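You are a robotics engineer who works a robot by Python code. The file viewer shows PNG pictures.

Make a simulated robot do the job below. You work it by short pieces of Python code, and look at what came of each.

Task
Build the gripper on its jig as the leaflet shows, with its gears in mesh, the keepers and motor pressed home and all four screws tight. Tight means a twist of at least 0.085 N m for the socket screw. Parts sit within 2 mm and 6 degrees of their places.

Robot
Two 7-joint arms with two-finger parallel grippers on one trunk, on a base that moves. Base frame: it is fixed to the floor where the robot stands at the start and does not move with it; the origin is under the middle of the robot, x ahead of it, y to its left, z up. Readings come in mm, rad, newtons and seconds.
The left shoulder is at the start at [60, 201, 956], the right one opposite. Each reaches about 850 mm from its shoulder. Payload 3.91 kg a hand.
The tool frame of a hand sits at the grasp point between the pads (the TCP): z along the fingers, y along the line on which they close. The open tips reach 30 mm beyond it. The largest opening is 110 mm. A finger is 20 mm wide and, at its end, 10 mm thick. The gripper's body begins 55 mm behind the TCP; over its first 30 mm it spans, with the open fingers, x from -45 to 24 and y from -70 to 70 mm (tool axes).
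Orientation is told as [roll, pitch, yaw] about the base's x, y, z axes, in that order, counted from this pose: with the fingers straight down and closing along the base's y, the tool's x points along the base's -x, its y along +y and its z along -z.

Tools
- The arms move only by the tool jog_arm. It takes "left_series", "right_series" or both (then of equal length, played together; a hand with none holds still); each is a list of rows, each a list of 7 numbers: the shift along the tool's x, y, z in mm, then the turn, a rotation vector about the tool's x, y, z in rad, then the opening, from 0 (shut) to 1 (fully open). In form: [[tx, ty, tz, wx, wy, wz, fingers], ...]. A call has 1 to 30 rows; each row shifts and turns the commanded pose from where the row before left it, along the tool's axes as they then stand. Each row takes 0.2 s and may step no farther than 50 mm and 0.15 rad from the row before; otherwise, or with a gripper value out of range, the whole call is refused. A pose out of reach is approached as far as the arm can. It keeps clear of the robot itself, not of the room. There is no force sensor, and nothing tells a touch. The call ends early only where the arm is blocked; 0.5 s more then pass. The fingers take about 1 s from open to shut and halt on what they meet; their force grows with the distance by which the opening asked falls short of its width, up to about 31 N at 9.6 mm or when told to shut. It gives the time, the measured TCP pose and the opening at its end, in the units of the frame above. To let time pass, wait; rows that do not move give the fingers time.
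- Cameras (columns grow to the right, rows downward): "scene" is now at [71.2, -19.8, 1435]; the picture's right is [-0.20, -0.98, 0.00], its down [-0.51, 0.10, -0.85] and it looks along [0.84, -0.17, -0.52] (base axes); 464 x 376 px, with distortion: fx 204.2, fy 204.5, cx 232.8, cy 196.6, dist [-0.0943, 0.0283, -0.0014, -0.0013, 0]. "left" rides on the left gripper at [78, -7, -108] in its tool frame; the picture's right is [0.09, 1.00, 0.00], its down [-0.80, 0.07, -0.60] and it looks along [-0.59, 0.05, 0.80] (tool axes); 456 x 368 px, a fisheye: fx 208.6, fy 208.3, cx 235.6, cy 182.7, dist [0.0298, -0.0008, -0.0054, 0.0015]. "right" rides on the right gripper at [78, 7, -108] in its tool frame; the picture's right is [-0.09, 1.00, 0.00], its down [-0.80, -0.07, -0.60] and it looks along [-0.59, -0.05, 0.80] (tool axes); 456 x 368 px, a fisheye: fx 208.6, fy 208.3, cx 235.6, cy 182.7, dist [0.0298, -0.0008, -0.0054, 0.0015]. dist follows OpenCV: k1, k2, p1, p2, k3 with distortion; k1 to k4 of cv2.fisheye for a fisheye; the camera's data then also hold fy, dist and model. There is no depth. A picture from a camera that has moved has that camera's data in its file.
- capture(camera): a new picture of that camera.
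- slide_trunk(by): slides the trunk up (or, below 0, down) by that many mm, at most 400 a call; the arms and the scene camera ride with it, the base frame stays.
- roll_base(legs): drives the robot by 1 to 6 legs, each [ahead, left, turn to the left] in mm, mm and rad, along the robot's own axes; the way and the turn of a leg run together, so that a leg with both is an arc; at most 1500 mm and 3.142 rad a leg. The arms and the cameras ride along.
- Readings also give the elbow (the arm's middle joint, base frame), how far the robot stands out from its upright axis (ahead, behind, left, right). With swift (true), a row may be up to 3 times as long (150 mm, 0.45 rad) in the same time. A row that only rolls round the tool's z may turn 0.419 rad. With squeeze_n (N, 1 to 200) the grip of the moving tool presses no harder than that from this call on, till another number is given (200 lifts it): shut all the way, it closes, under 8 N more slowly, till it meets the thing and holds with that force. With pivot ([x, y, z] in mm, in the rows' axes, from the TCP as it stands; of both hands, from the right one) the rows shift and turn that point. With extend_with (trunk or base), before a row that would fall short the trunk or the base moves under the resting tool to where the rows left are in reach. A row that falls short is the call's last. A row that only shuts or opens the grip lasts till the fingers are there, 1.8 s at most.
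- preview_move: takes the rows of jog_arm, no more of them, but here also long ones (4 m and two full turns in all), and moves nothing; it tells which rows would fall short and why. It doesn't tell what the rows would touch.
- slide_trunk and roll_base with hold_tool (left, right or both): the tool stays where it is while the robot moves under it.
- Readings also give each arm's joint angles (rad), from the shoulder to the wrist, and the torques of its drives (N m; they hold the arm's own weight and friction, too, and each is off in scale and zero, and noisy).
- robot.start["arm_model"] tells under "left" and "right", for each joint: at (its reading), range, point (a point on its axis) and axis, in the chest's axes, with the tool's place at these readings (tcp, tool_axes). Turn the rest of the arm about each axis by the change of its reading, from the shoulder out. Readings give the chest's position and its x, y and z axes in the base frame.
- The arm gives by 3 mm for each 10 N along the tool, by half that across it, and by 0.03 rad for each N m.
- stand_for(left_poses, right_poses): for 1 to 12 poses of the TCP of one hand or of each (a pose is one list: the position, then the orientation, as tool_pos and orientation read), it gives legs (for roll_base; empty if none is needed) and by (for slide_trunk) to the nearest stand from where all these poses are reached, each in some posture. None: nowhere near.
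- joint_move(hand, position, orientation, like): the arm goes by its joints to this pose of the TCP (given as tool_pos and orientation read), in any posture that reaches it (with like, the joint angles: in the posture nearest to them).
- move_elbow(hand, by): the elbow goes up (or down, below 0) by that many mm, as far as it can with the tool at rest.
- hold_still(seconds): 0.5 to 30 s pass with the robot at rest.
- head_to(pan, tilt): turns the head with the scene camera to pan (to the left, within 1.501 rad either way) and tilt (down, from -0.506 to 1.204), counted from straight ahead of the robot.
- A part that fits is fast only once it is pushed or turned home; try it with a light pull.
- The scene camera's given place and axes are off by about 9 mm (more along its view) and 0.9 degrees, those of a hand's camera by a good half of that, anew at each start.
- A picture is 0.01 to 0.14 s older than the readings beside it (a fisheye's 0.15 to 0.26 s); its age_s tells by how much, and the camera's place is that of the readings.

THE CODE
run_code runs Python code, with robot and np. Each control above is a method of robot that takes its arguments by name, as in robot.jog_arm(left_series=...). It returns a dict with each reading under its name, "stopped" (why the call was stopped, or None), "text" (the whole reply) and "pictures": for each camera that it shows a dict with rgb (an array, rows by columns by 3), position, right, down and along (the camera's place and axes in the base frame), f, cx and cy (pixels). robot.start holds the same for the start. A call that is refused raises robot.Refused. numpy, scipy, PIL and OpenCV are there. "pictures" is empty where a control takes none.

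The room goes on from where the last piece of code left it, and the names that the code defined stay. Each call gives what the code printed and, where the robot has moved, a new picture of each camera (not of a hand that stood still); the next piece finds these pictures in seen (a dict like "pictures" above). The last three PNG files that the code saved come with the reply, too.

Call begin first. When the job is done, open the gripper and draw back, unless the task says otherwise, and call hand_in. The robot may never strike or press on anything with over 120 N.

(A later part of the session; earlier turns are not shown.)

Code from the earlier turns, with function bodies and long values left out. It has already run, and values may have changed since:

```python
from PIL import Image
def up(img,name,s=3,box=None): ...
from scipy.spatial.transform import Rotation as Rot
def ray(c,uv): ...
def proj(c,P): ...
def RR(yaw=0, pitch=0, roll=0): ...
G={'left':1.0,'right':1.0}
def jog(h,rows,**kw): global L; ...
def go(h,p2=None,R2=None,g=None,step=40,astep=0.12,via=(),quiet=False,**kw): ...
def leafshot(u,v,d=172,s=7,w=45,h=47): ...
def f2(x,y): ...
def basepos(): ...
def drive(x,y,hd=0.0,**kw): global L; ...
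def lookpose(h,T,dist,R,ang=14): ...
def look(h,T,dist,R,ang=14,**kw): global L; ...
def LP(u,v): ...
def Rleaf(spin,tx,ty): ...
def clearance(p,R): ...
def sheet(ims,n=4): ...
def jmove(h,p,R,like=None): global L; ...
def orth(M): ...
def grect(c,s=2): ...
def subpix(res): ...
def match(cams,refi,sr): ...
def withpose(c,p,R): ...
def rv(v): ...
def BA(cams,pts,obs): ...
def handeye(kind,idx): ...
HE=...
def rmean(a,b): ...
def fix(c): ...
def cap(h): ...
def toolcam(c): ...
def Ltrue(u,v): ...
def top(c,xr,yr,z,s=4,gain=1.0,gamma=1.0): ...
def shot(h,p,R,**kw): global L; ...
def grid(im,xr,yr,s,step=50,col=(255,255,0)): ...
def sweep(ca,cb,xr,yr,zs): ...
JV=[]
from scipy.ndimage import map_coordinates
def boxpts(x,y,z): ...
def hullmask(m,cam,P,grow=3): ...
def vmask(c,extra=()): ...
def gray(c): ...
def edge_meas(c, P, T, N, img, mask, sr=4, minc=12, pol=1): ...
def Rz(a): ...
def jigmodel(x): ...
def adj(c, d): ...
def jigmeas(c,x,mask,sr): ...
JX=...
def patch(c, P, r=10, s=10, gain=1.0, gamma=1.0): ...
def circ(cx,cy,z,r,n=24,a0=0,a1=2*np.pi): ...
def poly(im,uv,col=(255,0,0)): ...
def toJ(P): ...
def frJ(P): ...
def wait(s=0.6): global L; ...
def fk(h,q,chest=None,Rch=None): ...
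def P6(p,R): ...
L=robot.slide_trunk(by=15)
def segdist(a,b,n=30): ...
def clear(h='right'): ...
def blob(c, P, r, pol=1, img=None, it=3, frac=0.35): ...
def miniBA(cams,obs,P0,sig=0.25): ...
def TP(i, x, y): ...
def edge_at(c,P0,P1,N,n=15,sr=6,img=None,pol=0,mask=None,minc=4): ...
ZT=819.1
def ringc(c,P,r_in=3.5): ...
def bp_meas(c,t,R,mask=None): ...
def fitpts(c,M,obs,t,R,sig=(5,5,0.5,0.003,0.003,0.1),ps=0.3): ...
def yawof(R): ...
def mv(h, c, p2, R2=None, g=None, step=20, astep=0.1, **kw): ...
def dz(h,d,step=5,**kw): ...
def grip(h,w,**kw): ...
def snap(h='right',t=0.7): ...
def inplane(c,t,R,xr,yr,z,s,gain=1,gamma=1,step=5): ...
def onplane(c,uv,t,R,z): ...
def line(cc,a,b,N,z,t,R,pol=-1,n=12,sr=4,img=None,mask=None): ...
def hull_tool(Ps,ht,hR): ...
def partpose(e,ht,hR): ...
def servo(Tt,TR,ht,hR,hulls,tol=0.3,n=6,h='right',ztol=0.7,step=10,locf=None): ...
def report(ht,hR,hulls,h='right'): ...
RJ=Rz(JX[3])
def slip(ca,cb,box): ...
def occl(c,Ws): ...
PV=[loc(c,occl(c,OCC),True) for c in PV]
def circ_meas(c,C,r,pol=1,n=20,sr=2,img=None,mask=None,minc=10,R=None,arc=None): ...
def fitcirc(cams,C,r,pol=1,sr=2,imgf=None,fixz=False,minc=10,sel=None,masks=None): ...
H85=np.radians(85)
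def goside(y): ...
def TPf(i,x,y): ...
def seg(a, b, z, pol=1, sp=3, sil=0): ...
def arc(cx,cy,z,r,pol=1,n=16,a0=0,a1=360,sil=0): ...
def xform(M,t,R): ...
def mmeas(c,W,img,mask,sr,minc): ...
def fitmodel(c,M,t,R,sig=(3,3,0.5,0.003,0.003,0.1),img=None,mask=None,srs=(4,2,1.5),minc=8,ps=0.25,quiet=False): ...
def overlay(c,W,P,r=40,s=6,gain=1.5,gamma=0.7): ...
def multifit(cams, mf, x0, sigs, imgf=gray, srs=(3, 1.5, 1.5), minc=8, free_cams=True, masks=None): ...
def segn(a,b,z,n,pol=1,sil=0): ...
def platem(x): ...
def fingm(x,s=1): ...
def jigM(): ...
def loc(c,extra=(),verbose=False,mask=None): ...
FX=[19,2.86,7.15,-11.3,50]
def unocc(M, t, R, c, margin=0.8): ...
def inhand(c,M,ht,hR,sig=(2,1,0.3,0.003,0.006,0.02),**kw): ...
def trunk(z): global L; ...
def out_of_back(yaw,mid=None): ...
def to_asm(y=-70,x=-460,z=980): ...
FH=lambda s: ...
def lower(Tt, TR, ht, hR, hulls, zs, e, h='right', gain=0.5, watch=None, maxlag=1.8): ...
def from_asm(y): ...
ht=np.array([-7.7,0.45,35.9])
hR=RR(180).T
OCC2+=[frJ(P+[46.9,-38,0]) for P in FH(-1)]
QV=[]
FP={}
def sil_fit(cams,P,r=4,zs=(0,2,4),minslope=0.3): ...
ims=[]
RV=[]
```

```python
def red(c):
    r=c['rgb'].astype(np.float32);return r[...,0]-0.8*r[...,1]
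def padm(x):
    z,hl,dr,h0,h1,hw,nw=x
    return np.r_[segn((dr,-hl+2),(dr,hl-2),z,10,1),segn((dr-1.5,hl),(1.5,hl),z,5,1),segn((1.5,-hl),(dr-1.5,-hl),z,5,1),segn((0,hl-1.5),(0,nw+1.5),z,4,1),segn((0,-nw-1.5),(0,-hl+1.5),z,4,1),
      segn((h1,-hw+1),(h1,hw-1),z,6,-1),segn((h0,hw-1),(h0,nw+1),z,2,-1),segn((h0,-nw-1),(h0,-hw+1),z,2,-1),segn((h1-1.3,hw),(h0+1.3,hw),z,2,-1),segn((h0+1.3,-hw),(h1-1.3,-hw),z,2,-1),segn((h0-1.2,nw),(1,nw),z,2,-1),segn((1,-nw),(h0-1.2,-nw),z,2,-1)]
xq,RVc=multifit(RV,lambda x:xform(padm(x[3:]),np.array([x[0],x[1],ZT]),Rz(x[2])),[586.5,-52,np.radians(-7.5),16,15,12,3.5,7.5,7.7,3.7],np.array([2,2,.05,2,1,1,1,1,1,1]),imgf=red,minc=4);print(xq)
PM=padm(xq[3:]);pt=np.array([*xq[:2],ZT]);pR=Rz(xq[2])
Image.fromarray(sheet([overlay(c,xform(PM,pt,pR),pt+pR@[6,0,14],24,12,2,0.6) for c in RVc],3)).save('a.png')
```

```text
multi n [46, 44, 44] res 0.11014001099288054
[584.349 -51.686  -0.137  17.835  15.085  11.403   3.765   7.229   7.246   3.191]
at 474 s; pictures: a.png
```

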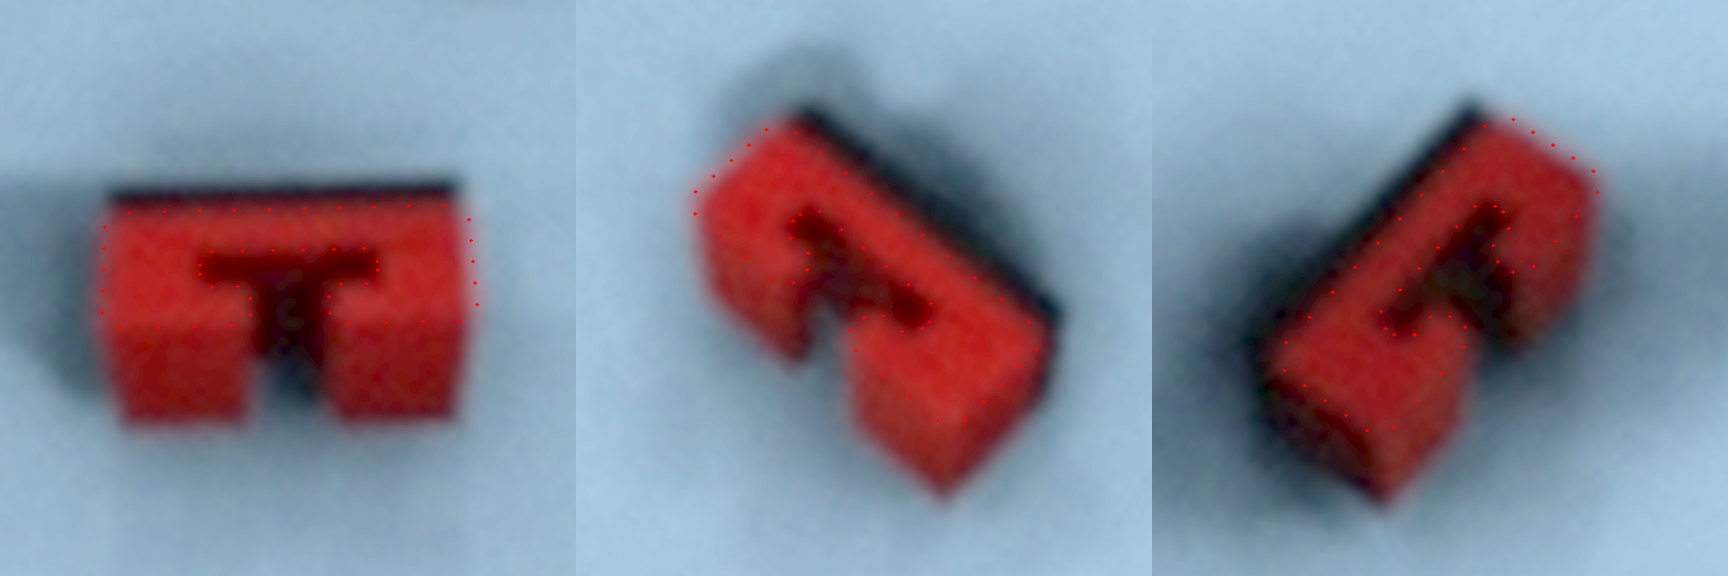

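```python
def railm(x,s):
    cx,cy,z,hw,ht_,nw=x
    M=np.r_[segn((ht_,-hw+1.5),(ht_,hw-1.5),z,6,1),segn((ht_-1.2,hw),(-ht_+1.2,hw),z,2,1),segn((-ht_+1.2,-hw),(ht_-1.2,-hw),z,2,1),segn((-ht_,hw-1.2),(-ht_,nw+1.2),z,2,1),segn((-ht_,-nw-1.2),(-ht_,-hw+1.2),z,2,1),segn((-ht_-1.3,nw),(-ht_-2.4,nw),z,2,1),segn((-ht_-2.4,-nw),(-ht_-1.3,-nw),z,2,1)]
    return xform(M,frJ([cx,cy,0]),Rz(JX[3]-s*np.pi/2))
RAIL={}
for s in(1,-1):
    RAIL[s],_=multifit([QV[i] for i in(0,1,3,4,6)],lambda x:railm(x,s),[76.7,25.15*s,18.3,7.3,1.8,3.3],np.array([1,1,.3,1,1,1]),free_cams=False,srs=(1.5,1.2),minc=4);print(RAIL[s])
def tippose(tip,R): return np.array(tip)-30*R[:,2]
gR=RR(yawof(pR),-10);gp=tippose(pt+pR@[13.5,0,7.5],gR)
go('right',gp+[0,0,28],gR,g=50/110);c=snap();pt,pR=fitmodel(c,PM,np.r_[pt[:2],ZT],pR,img=red(c),minc=4)
gR=RR(yawof(pR),-10);gp=tippose(pt+pR@[13.5,0,7.5],gR)
mv('right',c,gp,gR,step=8);c=snap();clear();pt,pR=fitmodel(c,PM,np.r_[pt[:2],ZT],pR,img=red(c),minc=4)
ht=c['tR'].T@(pt-c['tp']);hR=c['tR'].T@pR;print(ht)
grip('right',0);dz('right',30);cb=snap()
ht[1]=0.3
ht,hR=inhand(cb,PM,ht,hR,img=red(cb),minc=4)
Image.fromarray(overlay(toolcam(cb),xform(unocc(PM,ht,hR,cb),ht,hR),ht+hR@[6,0,14],30,10,2,0.6)).save('a.png')
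```

```text
multi n [18, 18, 18, 18, 18] res 0.15426963737741478
[76.666 25.204 18.322  7.293  1.655  3.294]
multi n [18, 18, 18, 18, 18] res 0.1625017708300957
[ 76.714 -25.318  18.133   7.414   1.697   3.387]
right at [592.4 -52.3 886.5] ypr [ -7.4 -10.    0.2] err [-0.1  0.5  2.4] [0.2 0.  0.4] w 49.9
fit n 46/46 res 0.16 d [0.34 0.7  0.57] [ 0.01 -0.05 -0.28]
sh [ -56.  -55. 1136.] el [ 275.  -13. 1191.] wr [ 555.  -50. 1058.] leaflet dist upper/fore/hand [154, 141, 287] q [1.339, 1.066, -0.476, 0.651, 0.438, 0.955, 0.005] chest z 1136.2
fit n 44/46 res 0.12 d [-1.28 -0.64  1.22] [-0.02 -0.02 -0.1 ]
[14.918  0.901 33.477]
width 29.2
fit n 27/38 res 0.15 d [-0.1   0.03 -0.  ] [-0.   -0.06  0.97]
in hand [14.82  0.33 33.48] [-0.01 10.01 -1.06]
at 483 s; pictures: scene, right, a.png
```

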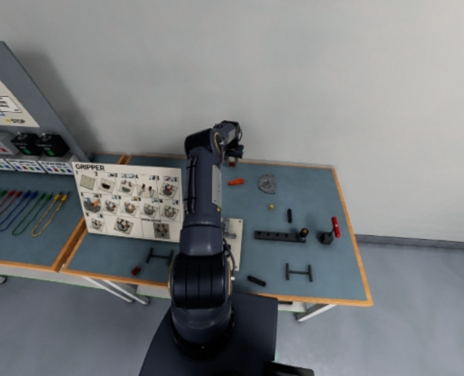

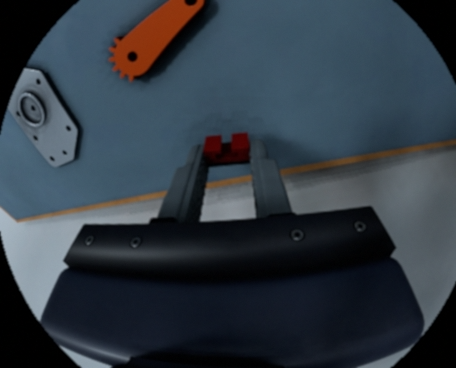

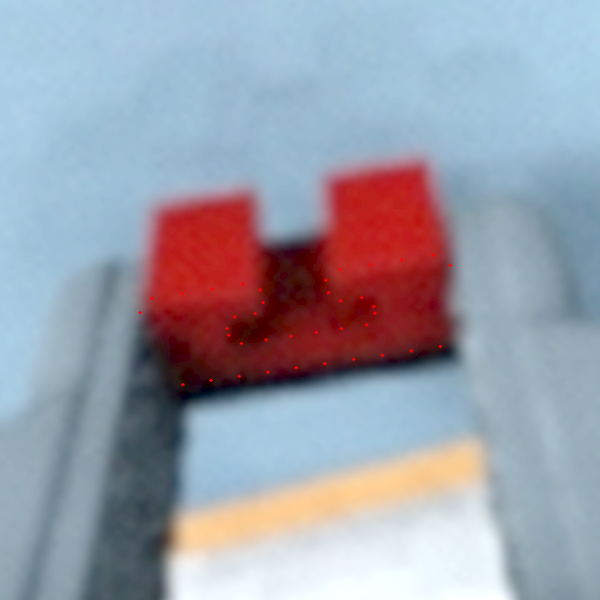

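```python
go('right',[480,-60,1060],gR,via=[([575,-52,950],None)],quiet=True)
go('right',[330,-80,1190],RR(60,-10),quiet=True)
to_asm(y=-200,x=-430)
def vseg(x,y,z0,z1,N,n,pol=1): return np.array([[x,y,z,0,0,1,*N,0,pol,0] for z in np.linspace(z0,z1,n)])
def hseg(a,b,z,N3,n,pol=1):
    M=segn(a,b,z,n,pol);M[:,6:9]=N3;return M
PX=xq[3:].copy()
def padfront(z=PX[0],hl=PX[1],nw=PX[6]):
    return np.r_[hseg((0,hl-1.5),(0,nw+1.5),0,(0,0,-1),6),hseg((0,-nw-1.5),(0,-hl+1.5),0,(0,0,-1),6),vseg(0,hl,1.5,7,(0,1),4),vseg(0,-hl,1.5,7,(0,-1),4),vseg(0,nw,1.5,8,(0,-1),4),vseg(0,-nw,1.5,8,(0,1),4)]
PM0=PM.copy();PM0[(PM0[:,0]==0),9]=0
PM2=np.r_[PM0,padfront()]
Tt=frJ([76.71,-25.3-5.5,0]);TR=Rz(JX[3]+np.pi/2)
R2=TR@hR.T
c=shot('right',Tt+[0,0,40]-R2@ht,R2);clear()
for k in(cb,c):
    t,R=inhand(k,PM2,ht,RR(0,-10).T,sig=(2,1,2,0.008,0.008,0.008),img=red(k),minc=4,srs=(2,1.5))
Image.fromarray(overlay(toolcam(c),xform(unocc(PM2,t,R,c),t,R),t+R@[6,0,10],26,12,1.3,0.6)[...,::-1]).save('a.png')
```

```text
base (array([-430.206, -196.87 ]), 1.488) None
chest z 980.9 None
[ 159.655 -185.893 1033.8  ]
sh [-225. -154.  981.] el [ -20. -111. 1247.] wr [ 258.  -86. 1109.] leaflet dist upper/fore/hand [419, 190, 153] q [1.005, 0.344, -0.415, 1.368, 0.274, 1.108, -1.588] chest z 980.9
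fit n 62/66 res 0.20 d [-2.02 -0.18  2.79] [-0.28 -1.54 -0.11]
in hand [12.79  0.15 36.26] [0.27 8.46 0.13]
fit n 40/66 res 0.19 d [-3.43 -0.17  5.74] [-0.2  -0.27 -0.41]
in hand [11.39  0.16 39.22] [0.17 9.73 0.43]
at 493 s; pictures: scene, right, left, a.png
```

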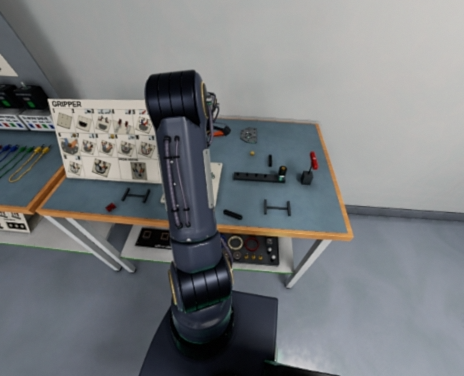

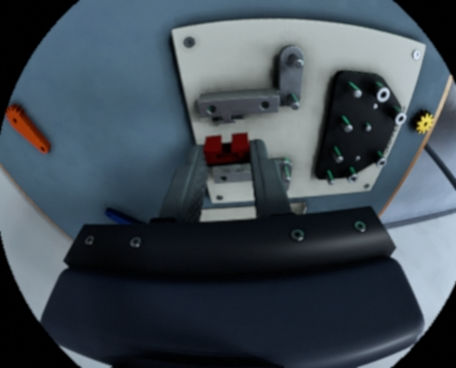

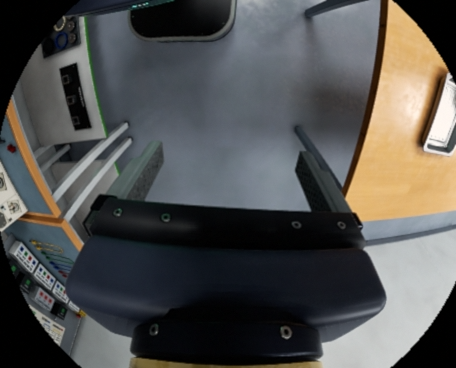

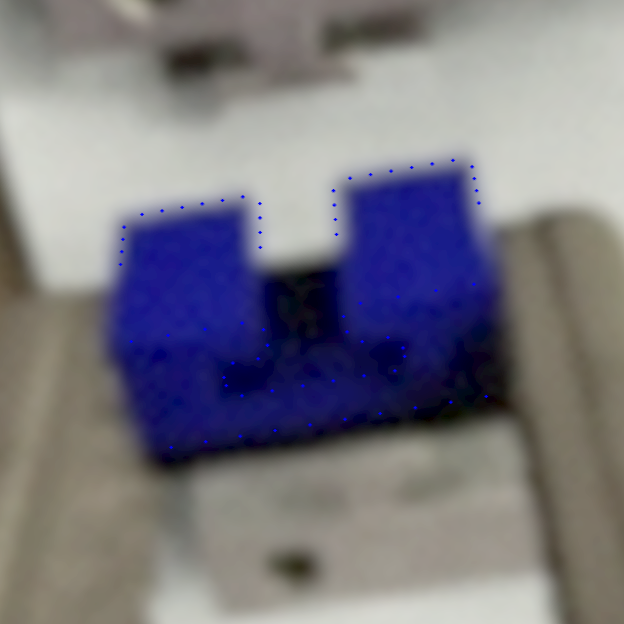

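```python
def lin(c,gm=2.2):
    return ((c['rgb'].astype(np.float32)/255)**gm)
def jm(x):
    P,T,N=jigmodel(x);return np.c_[P,T,N,np.ones(len(P)),np.zeros(len(P))]
for gm in(1.0,1.6,2.2):
    x,_=multifit([JV[i] for i in(0,1,4,9,10)],jm,JX,np.array([1,1,.05,.01,2,2]),imgf=lambda c:255*lin(c,gm)@np.array([.3,.5,.2],np.float32),srs=(2,));print(gm,x)
    x,_=multifit(PV,platem,[-13.3,-93.3,61.7,-62.3,8,0],np.array([2,2,2,2,0.05,.01]),free_cams=False,imgf=lambda c:255*lin(c,gm)@np.array([.3,.5,.2],np.float32),srs=(2,));print('  plate',x[0]-x[1],x[2]-x[3])
print(gray(c)[126:142,213].round(0),red(c)[126:142,213].round(0))
```

```text
multi n [153, 96, 112, 115, 152] res 0.050653099512136285
1.0 [179.833 -29.567 831.104   0.001 220.262 200.384]
multi n [58, 58, 58, 37, 54, 48, 45] res 0.12099566817552085
  plate 79.69312060769344 123.82612928015385
multi n [153, 96, 112, 115, 152] res 0.048519076568855804
1.6 [179.804 -29.603 831.104   0.001 219.845 199.896]
multi n [55, 58, 58, 37, 38, 48, 31] res 0.10568084893540924
  plate 80.21005538744694 124.46849396083348
multi n [153, 96, 112, 115, 152] res 0.05043497624468638
2.2 [179.768 -29.626 831.104   0.001 219.458 199.465]
multi n [34, 50, 55, 37, 31, 48, 29] res 0.10638302538325696
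  plate 80.69729913166884 125.09080536704658
[103. 117. 123. 126. 128. 129. 131. 134. 124.  92.  54.  29.  24.  23.  24.  24.] [15. 17. 17. 17. 17. 17. 18. 20. 26. 33. 43. 53. 61. 65. 66. 67.]
at 493 s; pictures: none, as the robot has not moved
```

```python
_edge_meas_gray=edge_meas
def col(c): return 255*lin(c,1.4)
def g14(c): return col(c)@np.array([.3,.5,.2],np.float32)
def edge_meas(c,P,T,N,img,mask,sr=4,minc=12,pol=1):
    if img.ndim==2: return _edge_meas_gray(c,P,T,N,img,mask,sr,minc,pol)
    uv=proj(c,P);t=proj(c,P+T*0.5)-uv;t/=np.linalg.norm(t,axis=1)[:,None]+1e-9
    n=np.c_[-t[:,1],t[:,0]];n*=np.sign(((proj(c,P+N*0.5)-uv)*n).sum(1))[:,None]
    ss=np.arange(-sr-2.5,sr+2.51,0.25)
    Q=uv[:,None,None]+n[:,None,None]*ss[None,:,None,None]+t[:,None,None]*np.array([-.7,0,.7])[None,None,:,None]
    prof=np.stack([map_coordinates(img[...,k],[Q[...,1],Q[...,0]],order=3,mode='nearest').mean(2) for k in range(3)],-1)
    Q=uv[:,None]+n[:,None]*np.array([-2,0,2])[None,:,None]
    ok=map_coordinates(mask,[Q[...,1],Q[...,0]],order=0,cval=0).min(1)>0
    g=np.linalg.norm(prof[:,:-8]-prof[:,8:],axis=2);sg=ss[4:-4]
    I=[];E=[];C=[]
    for i in np.where(ok)[0]:
        k=6+np.argmax(g[i,6:-6])
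        if g[i,k]<minc or k==6 or k==g.shape[1]-7: continue
        a=np.polyfit(sg[k-3:k+4],g[i,k-3:k+4],2)
        if a[0]>=0: continue
        d=-a[1]/2/a[0]
        if abs(d-sg[k])>0.6: continue
        I.append(i);E.append(uv[i]+n[i]*d);C.append(g[i,k])
    I=np.array(I,int)
    return I,np.array(E).reshape(-1,2),n[I],np.array(C)
def padall(x):
    z,hl,dr,h0,h1,hw,nw,dt=x
    M=padm([z,hl,dr,h0,h1,hw,nw])[10:]
    F=padfront(z,hl,nw)[:12]
    return np.r_[M,segn((dt,-hl+2),(dt,hl-2),z,10,0,1),F]
xq2,RVc=multifit(RV,lambda x:xform(padall(x[3:]),np.array([x[0],x[1],ZT]),Rz(x[2])),[*xq,14],np.array([2,2,.05,2,1,1,1,1,1,1,1]),imgf=col,minc=3,srs=(1.5,1.2));print(xq2)
for s in(1,-1):
    RAIL[s],_=multifit([QV[i] for i in(0,1,3,4,6)],lambda x:railm(x,s),RAIL[s],np.array([1,1,.3,1,1,1]),free_cams=False,srs=(1.2,),minc=3,imgf=g14);print(RAIL[s])
PX=xq2[3:];PM2=np.r_[padall(PX),padfront(PX[0],PX[1],PX[6])[12:]]
for k in(cb,c):
    t,R=inhand(k,PM2,np.array([14,0.3,34.5]),RR(0,-10).T,sig=(2,1,2,0.008,0.004,0.008),img=col(k),minc=3,srs=(2,1.5))
```

```text
multi n [58, 55, 50] res 0.10542210610313679
[584.72  -51.752  -0.144  17.179  15.122  11.409   3.457   7.329   7.563   3.478  14.783]
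multi n [18, 18, 18, 18, 18] res 0.1569342531201301
[76.647 25.172 18.379  7.192  1.563  3.205]
multi n [18, 18, 18, 18, 18] res 0.15263296201380616
[ 76.706 -25.309  18.125   7.273   1.542   3.249]
fit n 61/66 res 0.17 d [-1.11 -0.07  1.49] [-0.49  0.02 -0.08]
in hand [12.89  0.23 35.99] [ 0.49 10.02  0.12]
fit n 60/66 res 0.13 d [-1.13 -0.09  1.49] [ 0.02  0.07 -0.02]
in hand [12.87  0.21 35.99] [-0.02 10.07  0.02]
at 493 s; pictures: none, as the robot has not moved
```

```python
ht=np.array([12.95,0.22,35.9]);hR=RR(0,-10).T
PH=[boxpts((0,15),(-15,15),(0,17))]
Tt=frJ([76.7,-30.7,0]);TR=Rz(JX[3]+np.pi/2+0.002)
e=servo(Tt+[0,0,21],TR,ht,hR,PH,tol=0.3,n=4)
e=lower(Tt,TR,ht,hR,PH,[19.3,17.3,15.5],e,watch=[(200,130,254,162)],maxlag=1.5)
up(e['rgb'][100:200,170:300],'a.png',7)
```

```text
err [ 0.18  4.58 16.68] deg [-0.03  0.14  0.73] sd [0.11 0.06 0.13]
 err [ 0.44  0.24 -0.23] deg [-0.1  -0.35  0.19] sd [0.17 0.08 0.22]
 err [ 0.23 -0.04 -0.4 ] deg [ 0.34  0.29 -0.31] sd [0.17 0.07 0.22]
 err [-0.48  0.    0.13] deg [-0.19 -0.24  0.27] sd [0.22 0.08 0.28]
 err [ 0.36 -0.35  0.18] deg [-0.18 -0.26  0.25] sd [0.16 0.07 0.2 ]
 cmd z 19.3 err [ 0.1  -0.28 19.09] deg [-0.15 -0.21  0.18] [array([-0.14,  0.22,  0.96])] w 29.2
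 cmd z 17.3 err [-0.26 -0.23 17.1 ] deg [-0.18 -0.24  0.26] [array([-0.11,  0.35,  0.91])] w 29.2
 cmd z 15.5 err [-0.25 -0.46 17.05] deg [-0.24  0.12 -0.17] [array([-0.11,  0.39,  0.9 ])] w 29.2
 LAGS
at 504 s; pictures: scene, right, a.png
```

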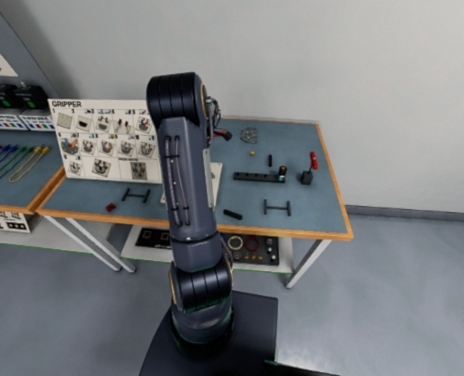

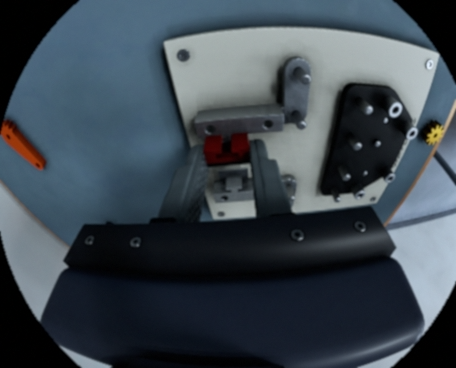

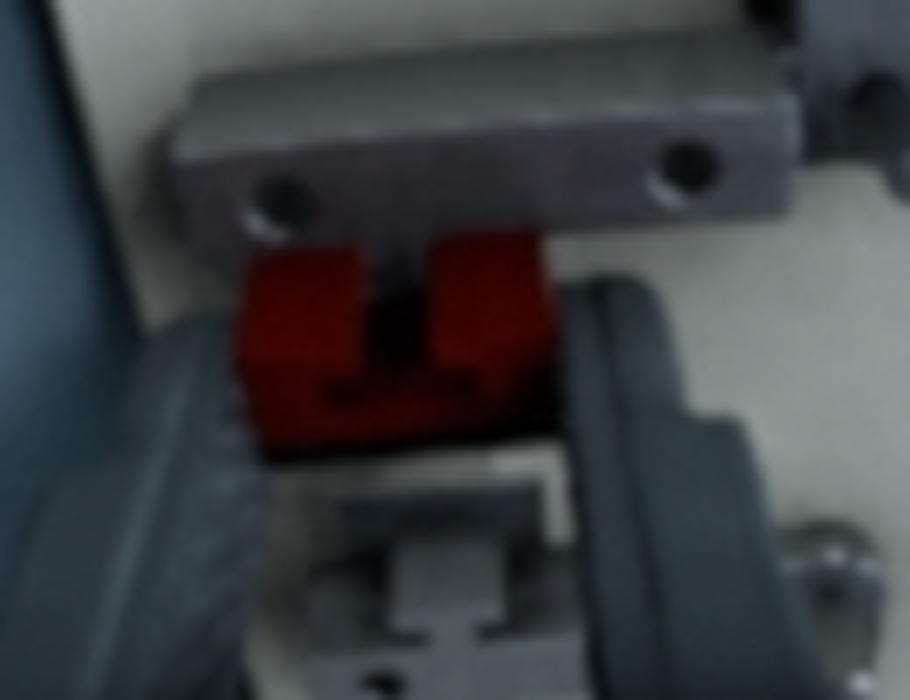

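```python
def nudge(d,e,Tt,TR,ht,hR,hulls,h='right',watch=None,ref=None):
    jog(h,[[*(e['tR'].T@np.array(d,float)).tolist(),0,0,0,G[h]]])
    c=snap(h);e2=loc(c,hull_tool(hulls,ht,hR));t,R=partpose(e2,ht,hR)
    print(' nudge',d,'err',(t-Tt).round(2),'deg',np.degrees(Rot.from_matrix(R@TR.T).as_rotvec()).round(2),'' if watch is None else [slip(ref or e,e2,b) for b in watch]);e2['err']=t-Tt
    return e2
for d in[(0.25,0.8,0),(0,0.8,0)]:
    e=nudge(d,e,Tt,TR,ht,hR,PH,watch=[(203,140,252,162)])
    if e['err'][2]<16.3: break
```

```text
nudge (0.25, 0.8, 0) err [ 0.01 -0.34 17.03] deg [-0.25  0.12 -0.19] [array([-0.03, -0.07,  0.99])]
 nudge (0, 0.8, 0) err [ 0.48  1.07 16.88] deg [-0.35  0.11 -0.15] [array([ 0.01, -0.09,  0.99])]
at 506 s; pictures: scene
```

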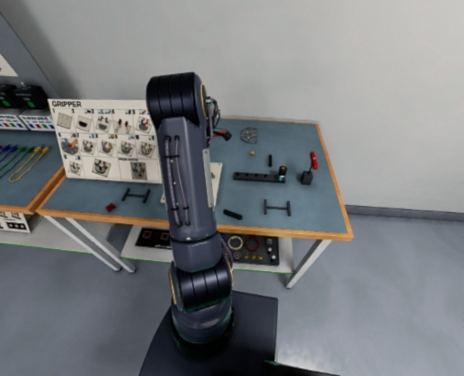

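```python
def along_ray(ht,hR,pt_local,dzw,h='right'):
    # move the in-hand estimate along the camera ray so that it rises by dzw in the part's z
    d=HE[h][0]-(ht+hR@np.array(pt_local));d=d/(d@hR[:,2]);return ht+d*dzw
ht=along_ray(ht,hR,[0,0,5],1.2);print(ht)
t,R=partpose(e,ht,hR);print('err now',(t-Tt).round(2))
im=inplane(e,JX[:3],RJ,(55,100),(-48,-18),18.2,22,1.8,0.7,2)
def jp(x,y): return [( -18-y)*22,(100-x)*22]
poly(im,[jp(96.8,-30.75),jp(80,-30.75),jp(80,-26.9)],(0,255,0));poly(im,[jp(55,-30.75),jp(73.5,-30.75),jp(73.5,-26.9)],(0,255,0))
for x in(86.75,): poly(im,[jp(x+3*np.cos(a),-37.75+3*np.sin(a)) for a in np.linspace(0,6.3,30)],(0,255,0))
B=toJ(np.array([[0,15,0],[0,3.48,0],[3.4,3.48,0]])@R.T+t);poly(im,[jp(*b[:2]) for b in B],(0,255,255))
B=toJ(np.array([[0,-15,0],[0,-3.48,0],[3.4,-3.48,0]])@R.T+t);poly(im,[jp(*b[:2]) for b in B],(0,255,255))
Image.fromarray(im).save('a.png')
```

```text
[13.543  0.343 34.577]
err now [ 0.36  0.27 18.09]
at 506 s; pictures: a.png
```

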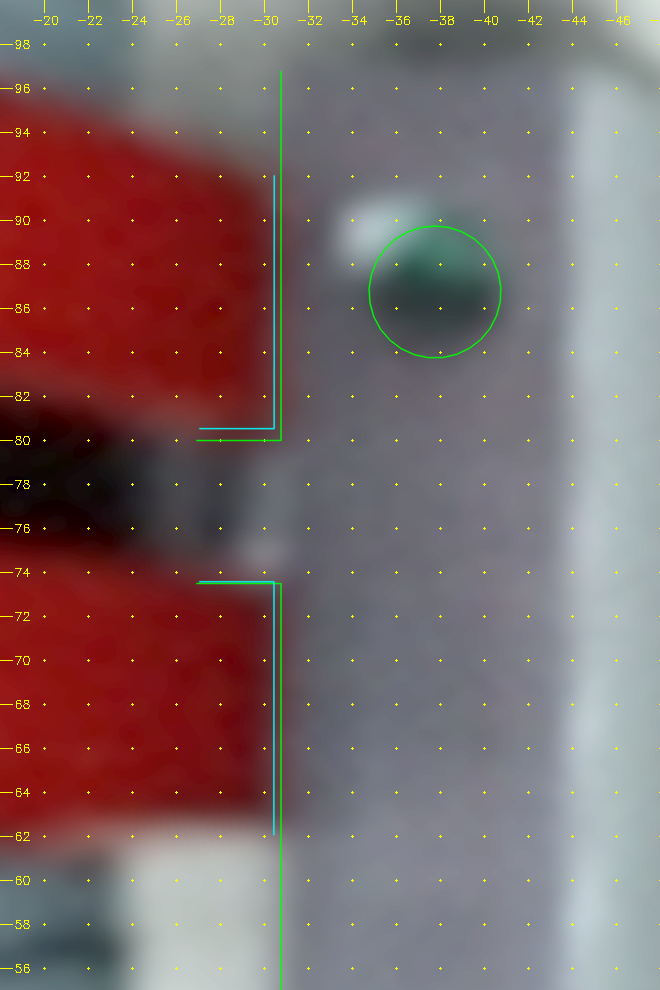

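```python
for d in[(-0.8,0,0.9),(-0.4,0.7,0),(0.8,0,0),(0,-0.8,0)]:
    e=nudge(d,e,Tt,TR,ht,hR,PH,watch=[(203,140,252,162)])
    if e['err'][2]<17.6: break
```

```text
nudge (-0.8, 0, 0.9) err [-0.03  0.73 17.83] deg [-0.23  0.17 -0.11] [array([-0.03,  0.03,  0.99])]
 nudge (-0.4, 0.7, 0) err [-0.19  0.97 18.  ] deg [-0.26 -0.1  -0.04] [array([-0.02,  0.02,  0.99])]
 nudge (0.8, 0, 0) err [-0.09  1.44 17.88] deg [-0.24  0.1  -0.05] [array([0.03, 0.  , 0.99])]
 nudge (0, -0.8, 0) err [-0.1   1.05 17.86] deg [-0.2   0.13 -0.07] [array([-0.03, -0.04,  0.99])]
at 510 s; pictures: scene
```

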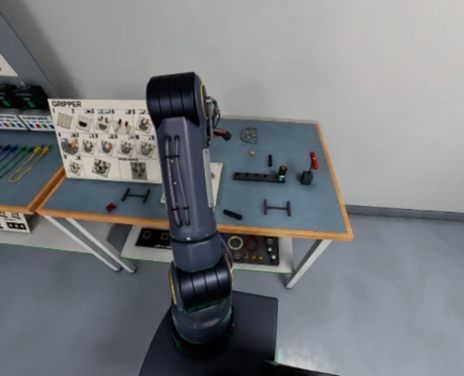

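```python
for d in[(0,-0.5,-0.9),(0,-0.7,0),(0,-0.7,0),(0,-0.7,0)]:
    e=nudge(d,e,Tt,TR,ht,hR,PH,watch=[(203,140,252,162)])
    if e['err'][2]<17.4 or e['err'][1]<-0.8: break
```

```text
nudge (0, -0.5, -0.9) err [-0.15  0.54 16.93] deg [-0.18  0.09 -0.05] [array([-0.06, -0.16,  0.98])]
at 512 s; pictures: scene
```

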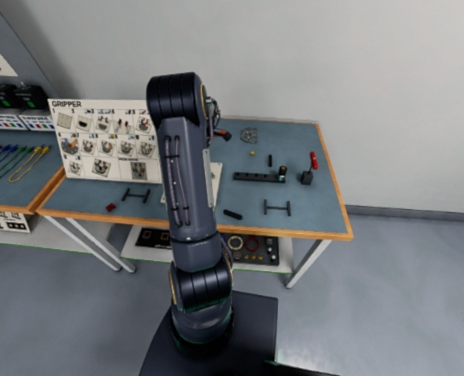

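```python
Tt=Tt+[-0.1,0.5,0]
e=lower(Tt,TR,ht,hR,PH,[15,12,9,6,4,2.5],e,gain=0.3,watch=[(203,150,252,162)],maxlag=2.0)
```

```text
cmd z 15.0 err [ 0.08 -0.25 15.25] deg [-0.23  0.19 -0.04] [array([ 0.  , -0.16,  0.99])] w 29.2
 cmd z 12.0 err [ 0.03  0.04 11.95] deg [-0.27  0.13 -0.12] [array([ 0.03, -0.23,  0.99])] w 29.2
 cmd z 9.0 err [ 0.9  -0.53  9.49] deg [-0.29  0.15 -0.07] [array([-0.  , -0.16,  0.98])] w 29.2
 cmd z 6.0 err [ 0.08 -0.44  6.07] deg [-0.25  0.07 -0.16] [array([0.22, 0.27, 0.91])] w 29.2
 cmd z 4.0 err [0.06 0.19 4.6 ] deg [-0.29  0.09 -0.14] [array([0.18, 0.4 , 0.88])] w 29.2
 cmd z 2.5 err [ 0.04 -0.37  2.49] deg [-0.32  0.11 -0.09] [array([-0.15,  1.36,  0.49])] w 29.2
at 519 s; pictures: scene, right
```

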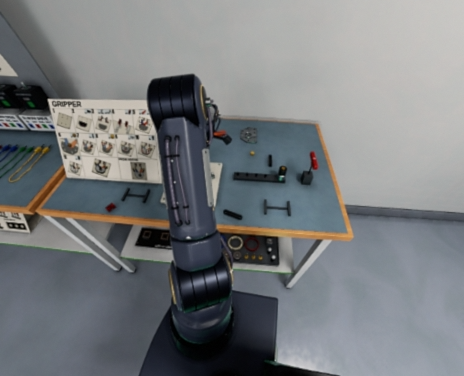

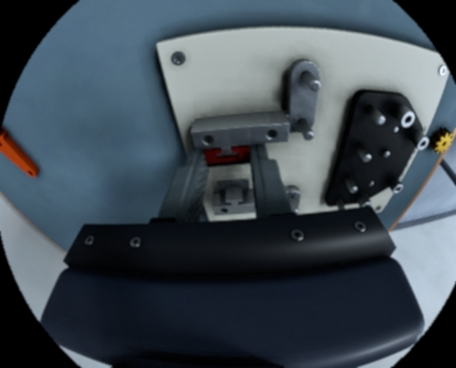

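```python
e=lower(Tt,TR,ht,hR,PH,[1,0],e,gain=0.0,maxlag=1.2)
grip('right',42);dz('right',40,step=8);e=loc(snap(),verbose=True)
t,R=fitmodel(e,padall(PX)[:-12],Tt+[0,-.3,2],TR,img=col(e),sig=(1,0.4,2,.005,.005,.02),srs=(2,1.2),minc=3);print(toJ(t))
up(e['rgb'][80:200,160:310],'a.png',6)
```

```text
cmd z 1.0 err [ 0.2  -0.16  1.86] deg [-0.2   0.18 -0.17]  w 29.2
 cmd z 0.0 err [ 0.13 -0.19  1.8 ] deg [-0.22  0.16 -0.07]  w 29.2
 LAGS
width 42.6
loc n 146 res 0.085 d [ 0.4   0.68 -0.92 -0.28  0.13 -0.31] sd [0.11 0.07 0.13]
fit n 36/46 res 0.22 d [ 0.2  -1.15 -0.34] [ 0.   -0.01  0.29]
[ 76.803 -31.655   1.658]
at 525 s; pictures: scene, right, a.png
```

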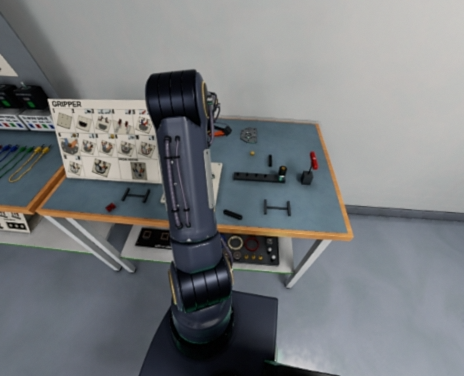

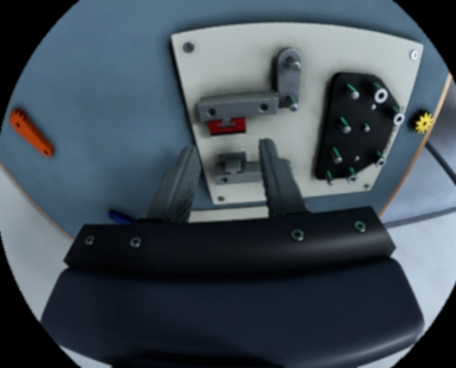

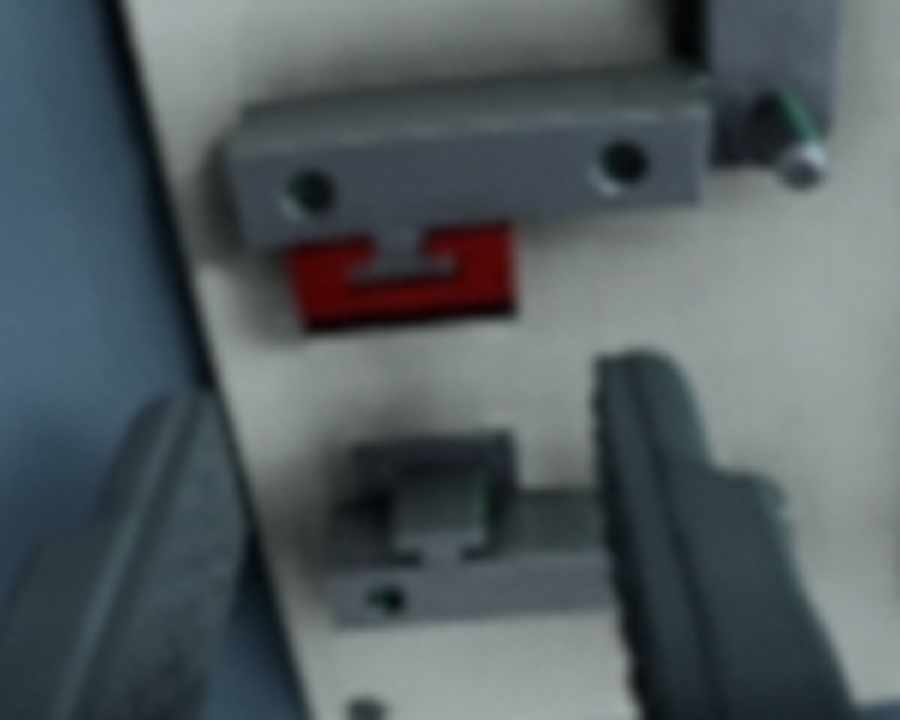

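```python
OCC2+=[frJ(boxpts((61,92),(-31,-16),(0,19)))]
go('right',[40,-100,1000],RR(0),via=[([230,-60,960],RR(60))],g=1,quiet=True)
drive(-540,150,H85);clear()
RV=[]
RV.append(shot('right',[55,260,890],RR(0,0,0)));clear()
RV.append(shot('right',[40,280,890],RR(70,0,0)));clear()
RV.append(shot('right',[40,240,890],RR(-70,0,0)));clear()
Image.fromarray(sheet([grid(top(c,(0,70),(230,300),835,8,2,0.6),(0,70),(230,300),8,10) for c in RV],3)).save('a.png')
```

```text
base (array([-543.613,  148.054]), 1.482) None
sh [-334.  193.  981.] el [-320.   89. 1302.] wr [ -69.  246. 1203.] leaflet dist upper/fore/hand [510, 385, 279] q [0.716, -0.412, -0.274, 2.009, -0.318, 1.243, 0.559] chest z 980.9
sh [-333.  193.  981.] el [-188.  211. 1286.] wr [  54.  257. 1095.] leaflet dist upper/fore/hand [506, 223, 118] q [0.771, 0.126, -0.552, 1.784, -0.028, 0.911, 0.188] chest z 980.9
sh [-333.  193.  981.] el [-194.  204. 1289.] wr [  40.  277. 1096.] leaflet dist upper/fore/hand [507, 236, 130] q [0.805, 0.098, -0.431, 1.82, -0.096, 0.901, -0.916] chest z 980.9
sh [-333.  193.  981.] el [-200.  201. 1292.] wr [  38.  240. 1094.] leaflet dist upper/fore/hand [508, 237, 132] q [0.7, 0.079, -0.653, 1.852, -0.04, 0.887, 1.379] chest z 980.9
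at 542 s; pictures: scene, right, left, a.png
```

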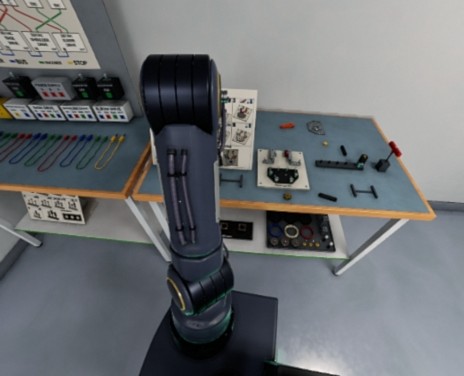

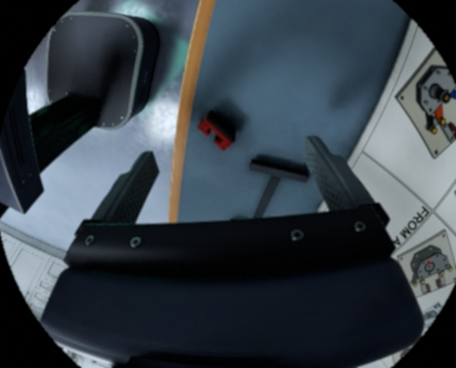

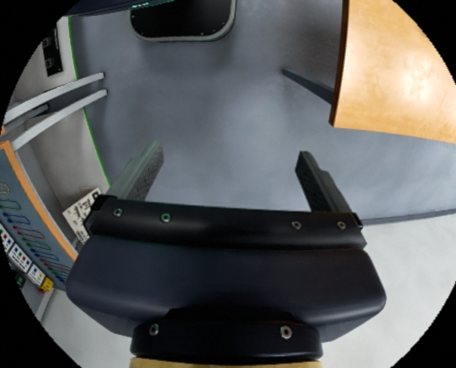

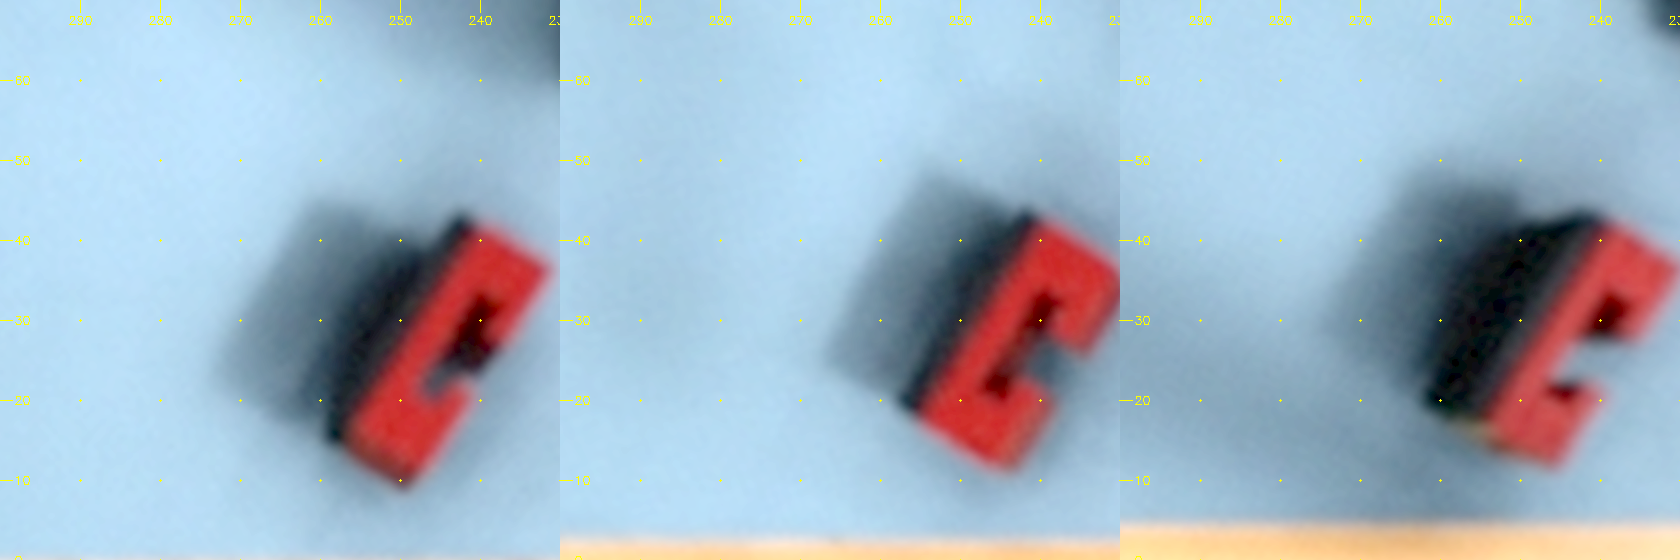

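```python
def padall2(x):
    z,hl,dr,h0,h1,hw,nw,dt=x
    return np.r_[padm([z,hl,dr,h0,h1,hw,nw]),segn((dt,-hl+2),(dt,hl-2),z,10,0,1)]
xq3,RVc=multifit(RV,lambda x:xform(padall2(x[3:]),np.array([x[0],x[1],ZT]),Rz(x[2])),[24.5,238.3,np.radians(59),16,*PX[1:]],np.array([2,2,.05,2,1,1,1,1,1,1,1]),imgf=col,minc=3,srs=(2.5,1.5,1.2));print(xq3)
PX2=np.r_[16,xq3[4:]];PM3=padall2(PX2);pt=np.array([*xq3[:2],ZT]);pR=Rz(xq3[2])
gR=RR(yawof(pR)+180);gp=tippose(pt+pR@[13,0,7],gR)
go('right',gp+[0,0,28],gR,g=50/110);c=snap();pt,pR=fitmodel(c,PM3,np.r_[pt[:2],ZT],pR,img=col(c),minc=3,srs=(3,1.5,1.2))
gR=RR(yawof(pR)+180);gp=tippose(pt+pR@[13,0,7],gR)
mv('right',c,gp,gR,step=8);c=snap();clear();pt,pR=fitmodel(c,PM3,np.r_[pt[:2],ZT],pR,img=col(c),minc=3,srs=(2.5,1.5,1.2))
ht=c['tR'].T@(pt-c['tp']);hR=c['tR'].T@pR;print(ht,c['tp'])
grip('right',0);dz('right',30);cb=snap()
ht[1]=0.3;hR=RR(180).T
ht,hR=inhand(cb,PM3,ht,hR,img=col(cb),minc=3,srs=(2,1.2),sig=(2,1,0.3,0.003,0.003,0.005))
Image.fromarray(overlay(toolcam(cb),xform(unocc(PM3,ht,hR,cb),ht,hR),ht+hR@[6,0,14],26,10,1.6,0.6)).save('a.png')
```

```text
multi n [48, 46, 44] res 0.09126597789786697
[ 23.821 238.166   1.006  16.453  15.217  10.599   3.115   6.967   7.557   3.469  14.909]
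right at [ 33.2 249.5 882.6] ypr [-122.3    0.1    0. ] err [ 2.5  0.3 -1.5] [ 0.1 -0.1  0.1] w 49.6
fit n 45/56 res 0.11 d [-0.6  -1.7   0.13] [ 0.03 -0.02  0.13]
sh [-333.  193.  981.] el [-187.  220. 1284.] wr [  29.  245. 1060.] leaflet dist upper/fore/hand [505, 227, 126] q [0.656, 0.15, -0.714, 1.918, 0.033, 0.766, 2.248] chest z 980.9
fit n 45/56 res 0.22 d [-0.45  0.97  0.2 ] [ 0.03 -0.01  0.12]
[-12.388  -0.077  35.762] [ 29.409 247.789 855.09 ]
width 29.7
fit n 35/46 res 0.22 d [0.27 0.01 0.12] [-0.    0.06  0.02]
in hand [-12.12   0.31  35.88] [  0.09  -0.   179.98]
at 550 s; pictures: scene, right, a.png
```

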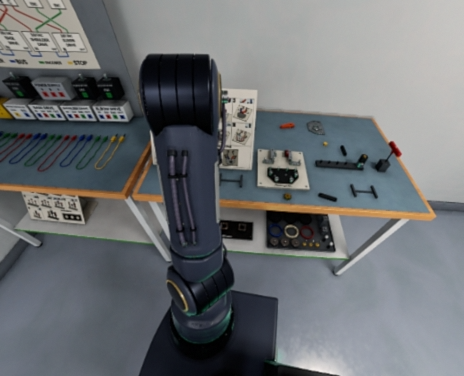

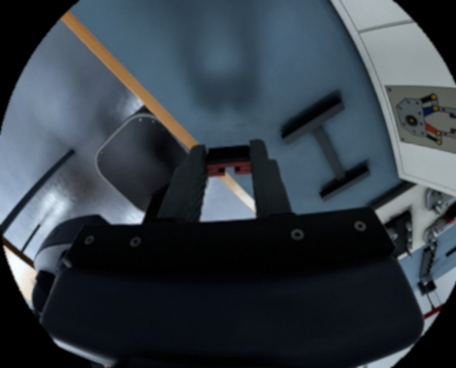

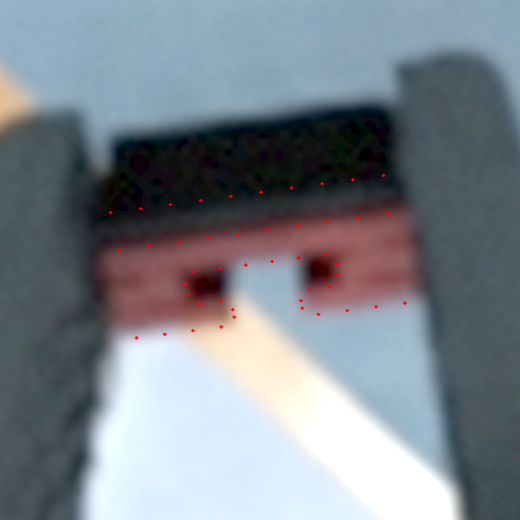

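```python
go('right',[0,230,1000],RR(-30),quiet=True)
drive(-540,-200,H85);drive(-430,-200,H85)
Tt=frJ([76.65,25.17+5.04,0]);TR=Rz(JX[3]-np.pi/2+0.002);R2=TR@hR.T
go('right',[230,-60,980],RR(60),quiet=True)
c=shot('right',Tt+[0,0,32]-R2@ht,R2);clear()
t,R=inhand(c,PM3,ht,hR,img=col(c),minc=3,srs=(2,1.2),sig=(2,1,0.3,0.003,0.003,0.005))
e=servo(Tt+[0,0,21],TR,ht,hR,PH,tol=0.3,n=3)
e=lower(Tt,TR,ht,hR,PH,[19.3,17.3,16],e,watch=[(206,146,252,178)],maxlag=1.2)
up(e['rgb'][100:215,170:300],'a.png',7)
```

```text
base (array([-535.55, -194.43]), 1.482) None
base (array([-428.397, -199.362]), 1.483) None
sh [-221. -159.  981.] el [ -21.  -62. 1236.] wr [ 258.  -15. 1105.] leaflet dist upper/fore/hand [393, 122, 109] q [0.677, 0.449, -0.684, 1.311, 0.195, 1.14, -1.403] chest z 981.3
fit n 25/46 res 0.13 d [0.21 0.16 0.04] [ 0.02 -0.01 -0.06]
in hand [-11.91   0.47  35.92] [  -0.09   -0.03 -179.95]
 err [ 1.62 -0.27 12.04] deg [ 0.19  0.1  -0.25] sd [0.11 0.16 0.14]
 err [-0.14  0.93  0.91] deg [0.17 0.11 0.23] sd [0.11 0.14 0.15]
 err [-0.22 -0.16 -0.58] deg [ 0.12 -0.36 -0.25] sd [0.1  0.14 0.14]
 err [0.3  0.5  0.17] deg [0.04 0.24 0.24] sd [0.1  0.14 0.14]
 cmd z 19.3 err [ 0.11  0.11 19.71] deg [0.03 0.21 0.23] [array([-0.07,  0.72,  0.98])] w 29.7
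 cmd z 17.3 err [-0.03  0.85 17.89] deg [0.06 0.21 0.24] [array([-0.07,  0.94,  0.97])] w 29.7
 cmd z 16.0 err [ 0.03  0.81 16.25] deg [0.17 0.23 0.25] [array([-0.08,  0.93,  0.93])] w 29.7
at 571 s; pictures: scene, right, left, a.png
```

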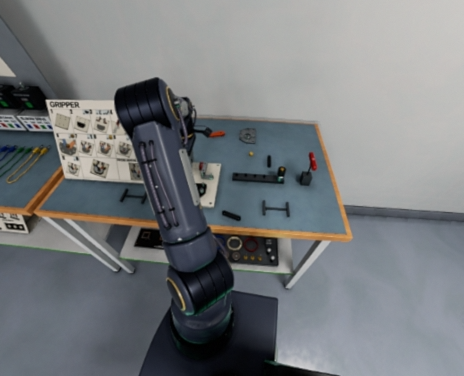

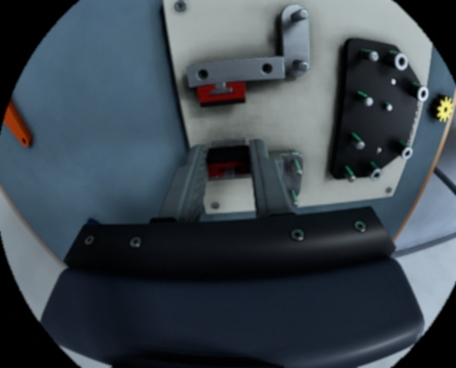

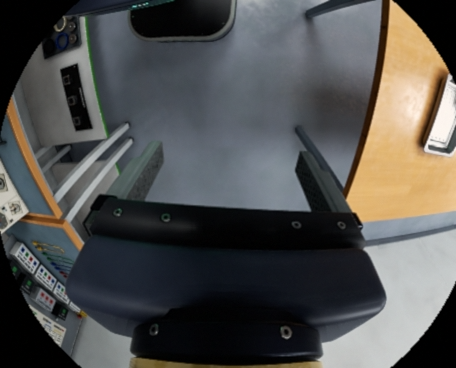

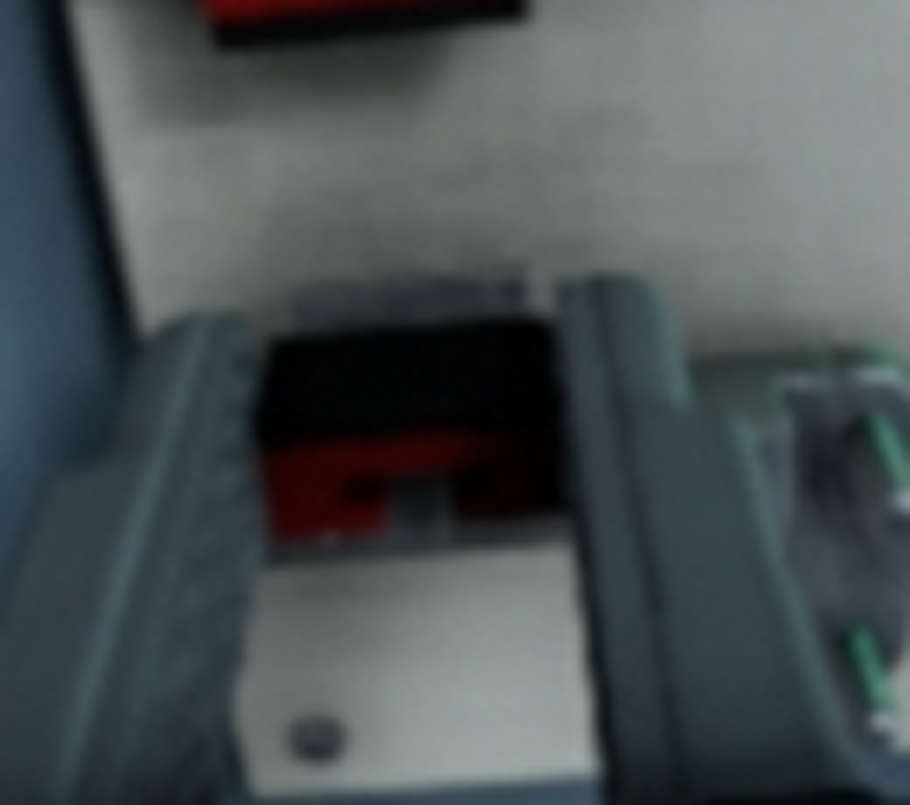

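```python
Tt=Tt+[0,0.6,0]
e=lower(Tt,TR,ht,hR,PH,[14.5,12.5,9,6,3.5,1.5,0],e,gain=0.3,watch=[(210,154,232,168)],maxlag=1.6)
```

```text
cmd z 14.5 err [ 0.01  0.19 13.96] deg [-0.18  0.22  0.29] [array([ 0.32, -0.04,  0.99])] w 29.7
 cmd z 12.5 err [-0.06  0.19 12.55] deg [-0.11  0.11  0.33] [array([-0.05, -0.  ,  0.99])] w 29.7
 cmd z 9.0 err [-0.04  0.22  8.61] deg [-0.13  0.15  0.32] [array([-0.38, -0.02,  0.98])] w 29.7
 cmd z 6.0 err [0.01 0.3  5.51] deg [-0.33  0.2   0.31] [array([-0.79, -0.  ,  0.97])] w 29.7
 cmd z 3.5 err [0.01 0.29 3.24] deg [-0.22  0.19  0.28] [array([ 0.45, -0.27,  0.94])] w 29.7
 cmd z 1.5 err [0.08 0.21 2.5 ] deg [-0.08  0.08  0.27] [array([ 1.56, -0.73,  0.91])] w 29.7
 cmd z 0.0 err [0.01 0.22 2.64] deg [-0.1  -0.02  0.26] [array([ 1.27, -0.65,  0.91])] w 29.7
 LAGS
at 580 s; pictures: scene, right
```

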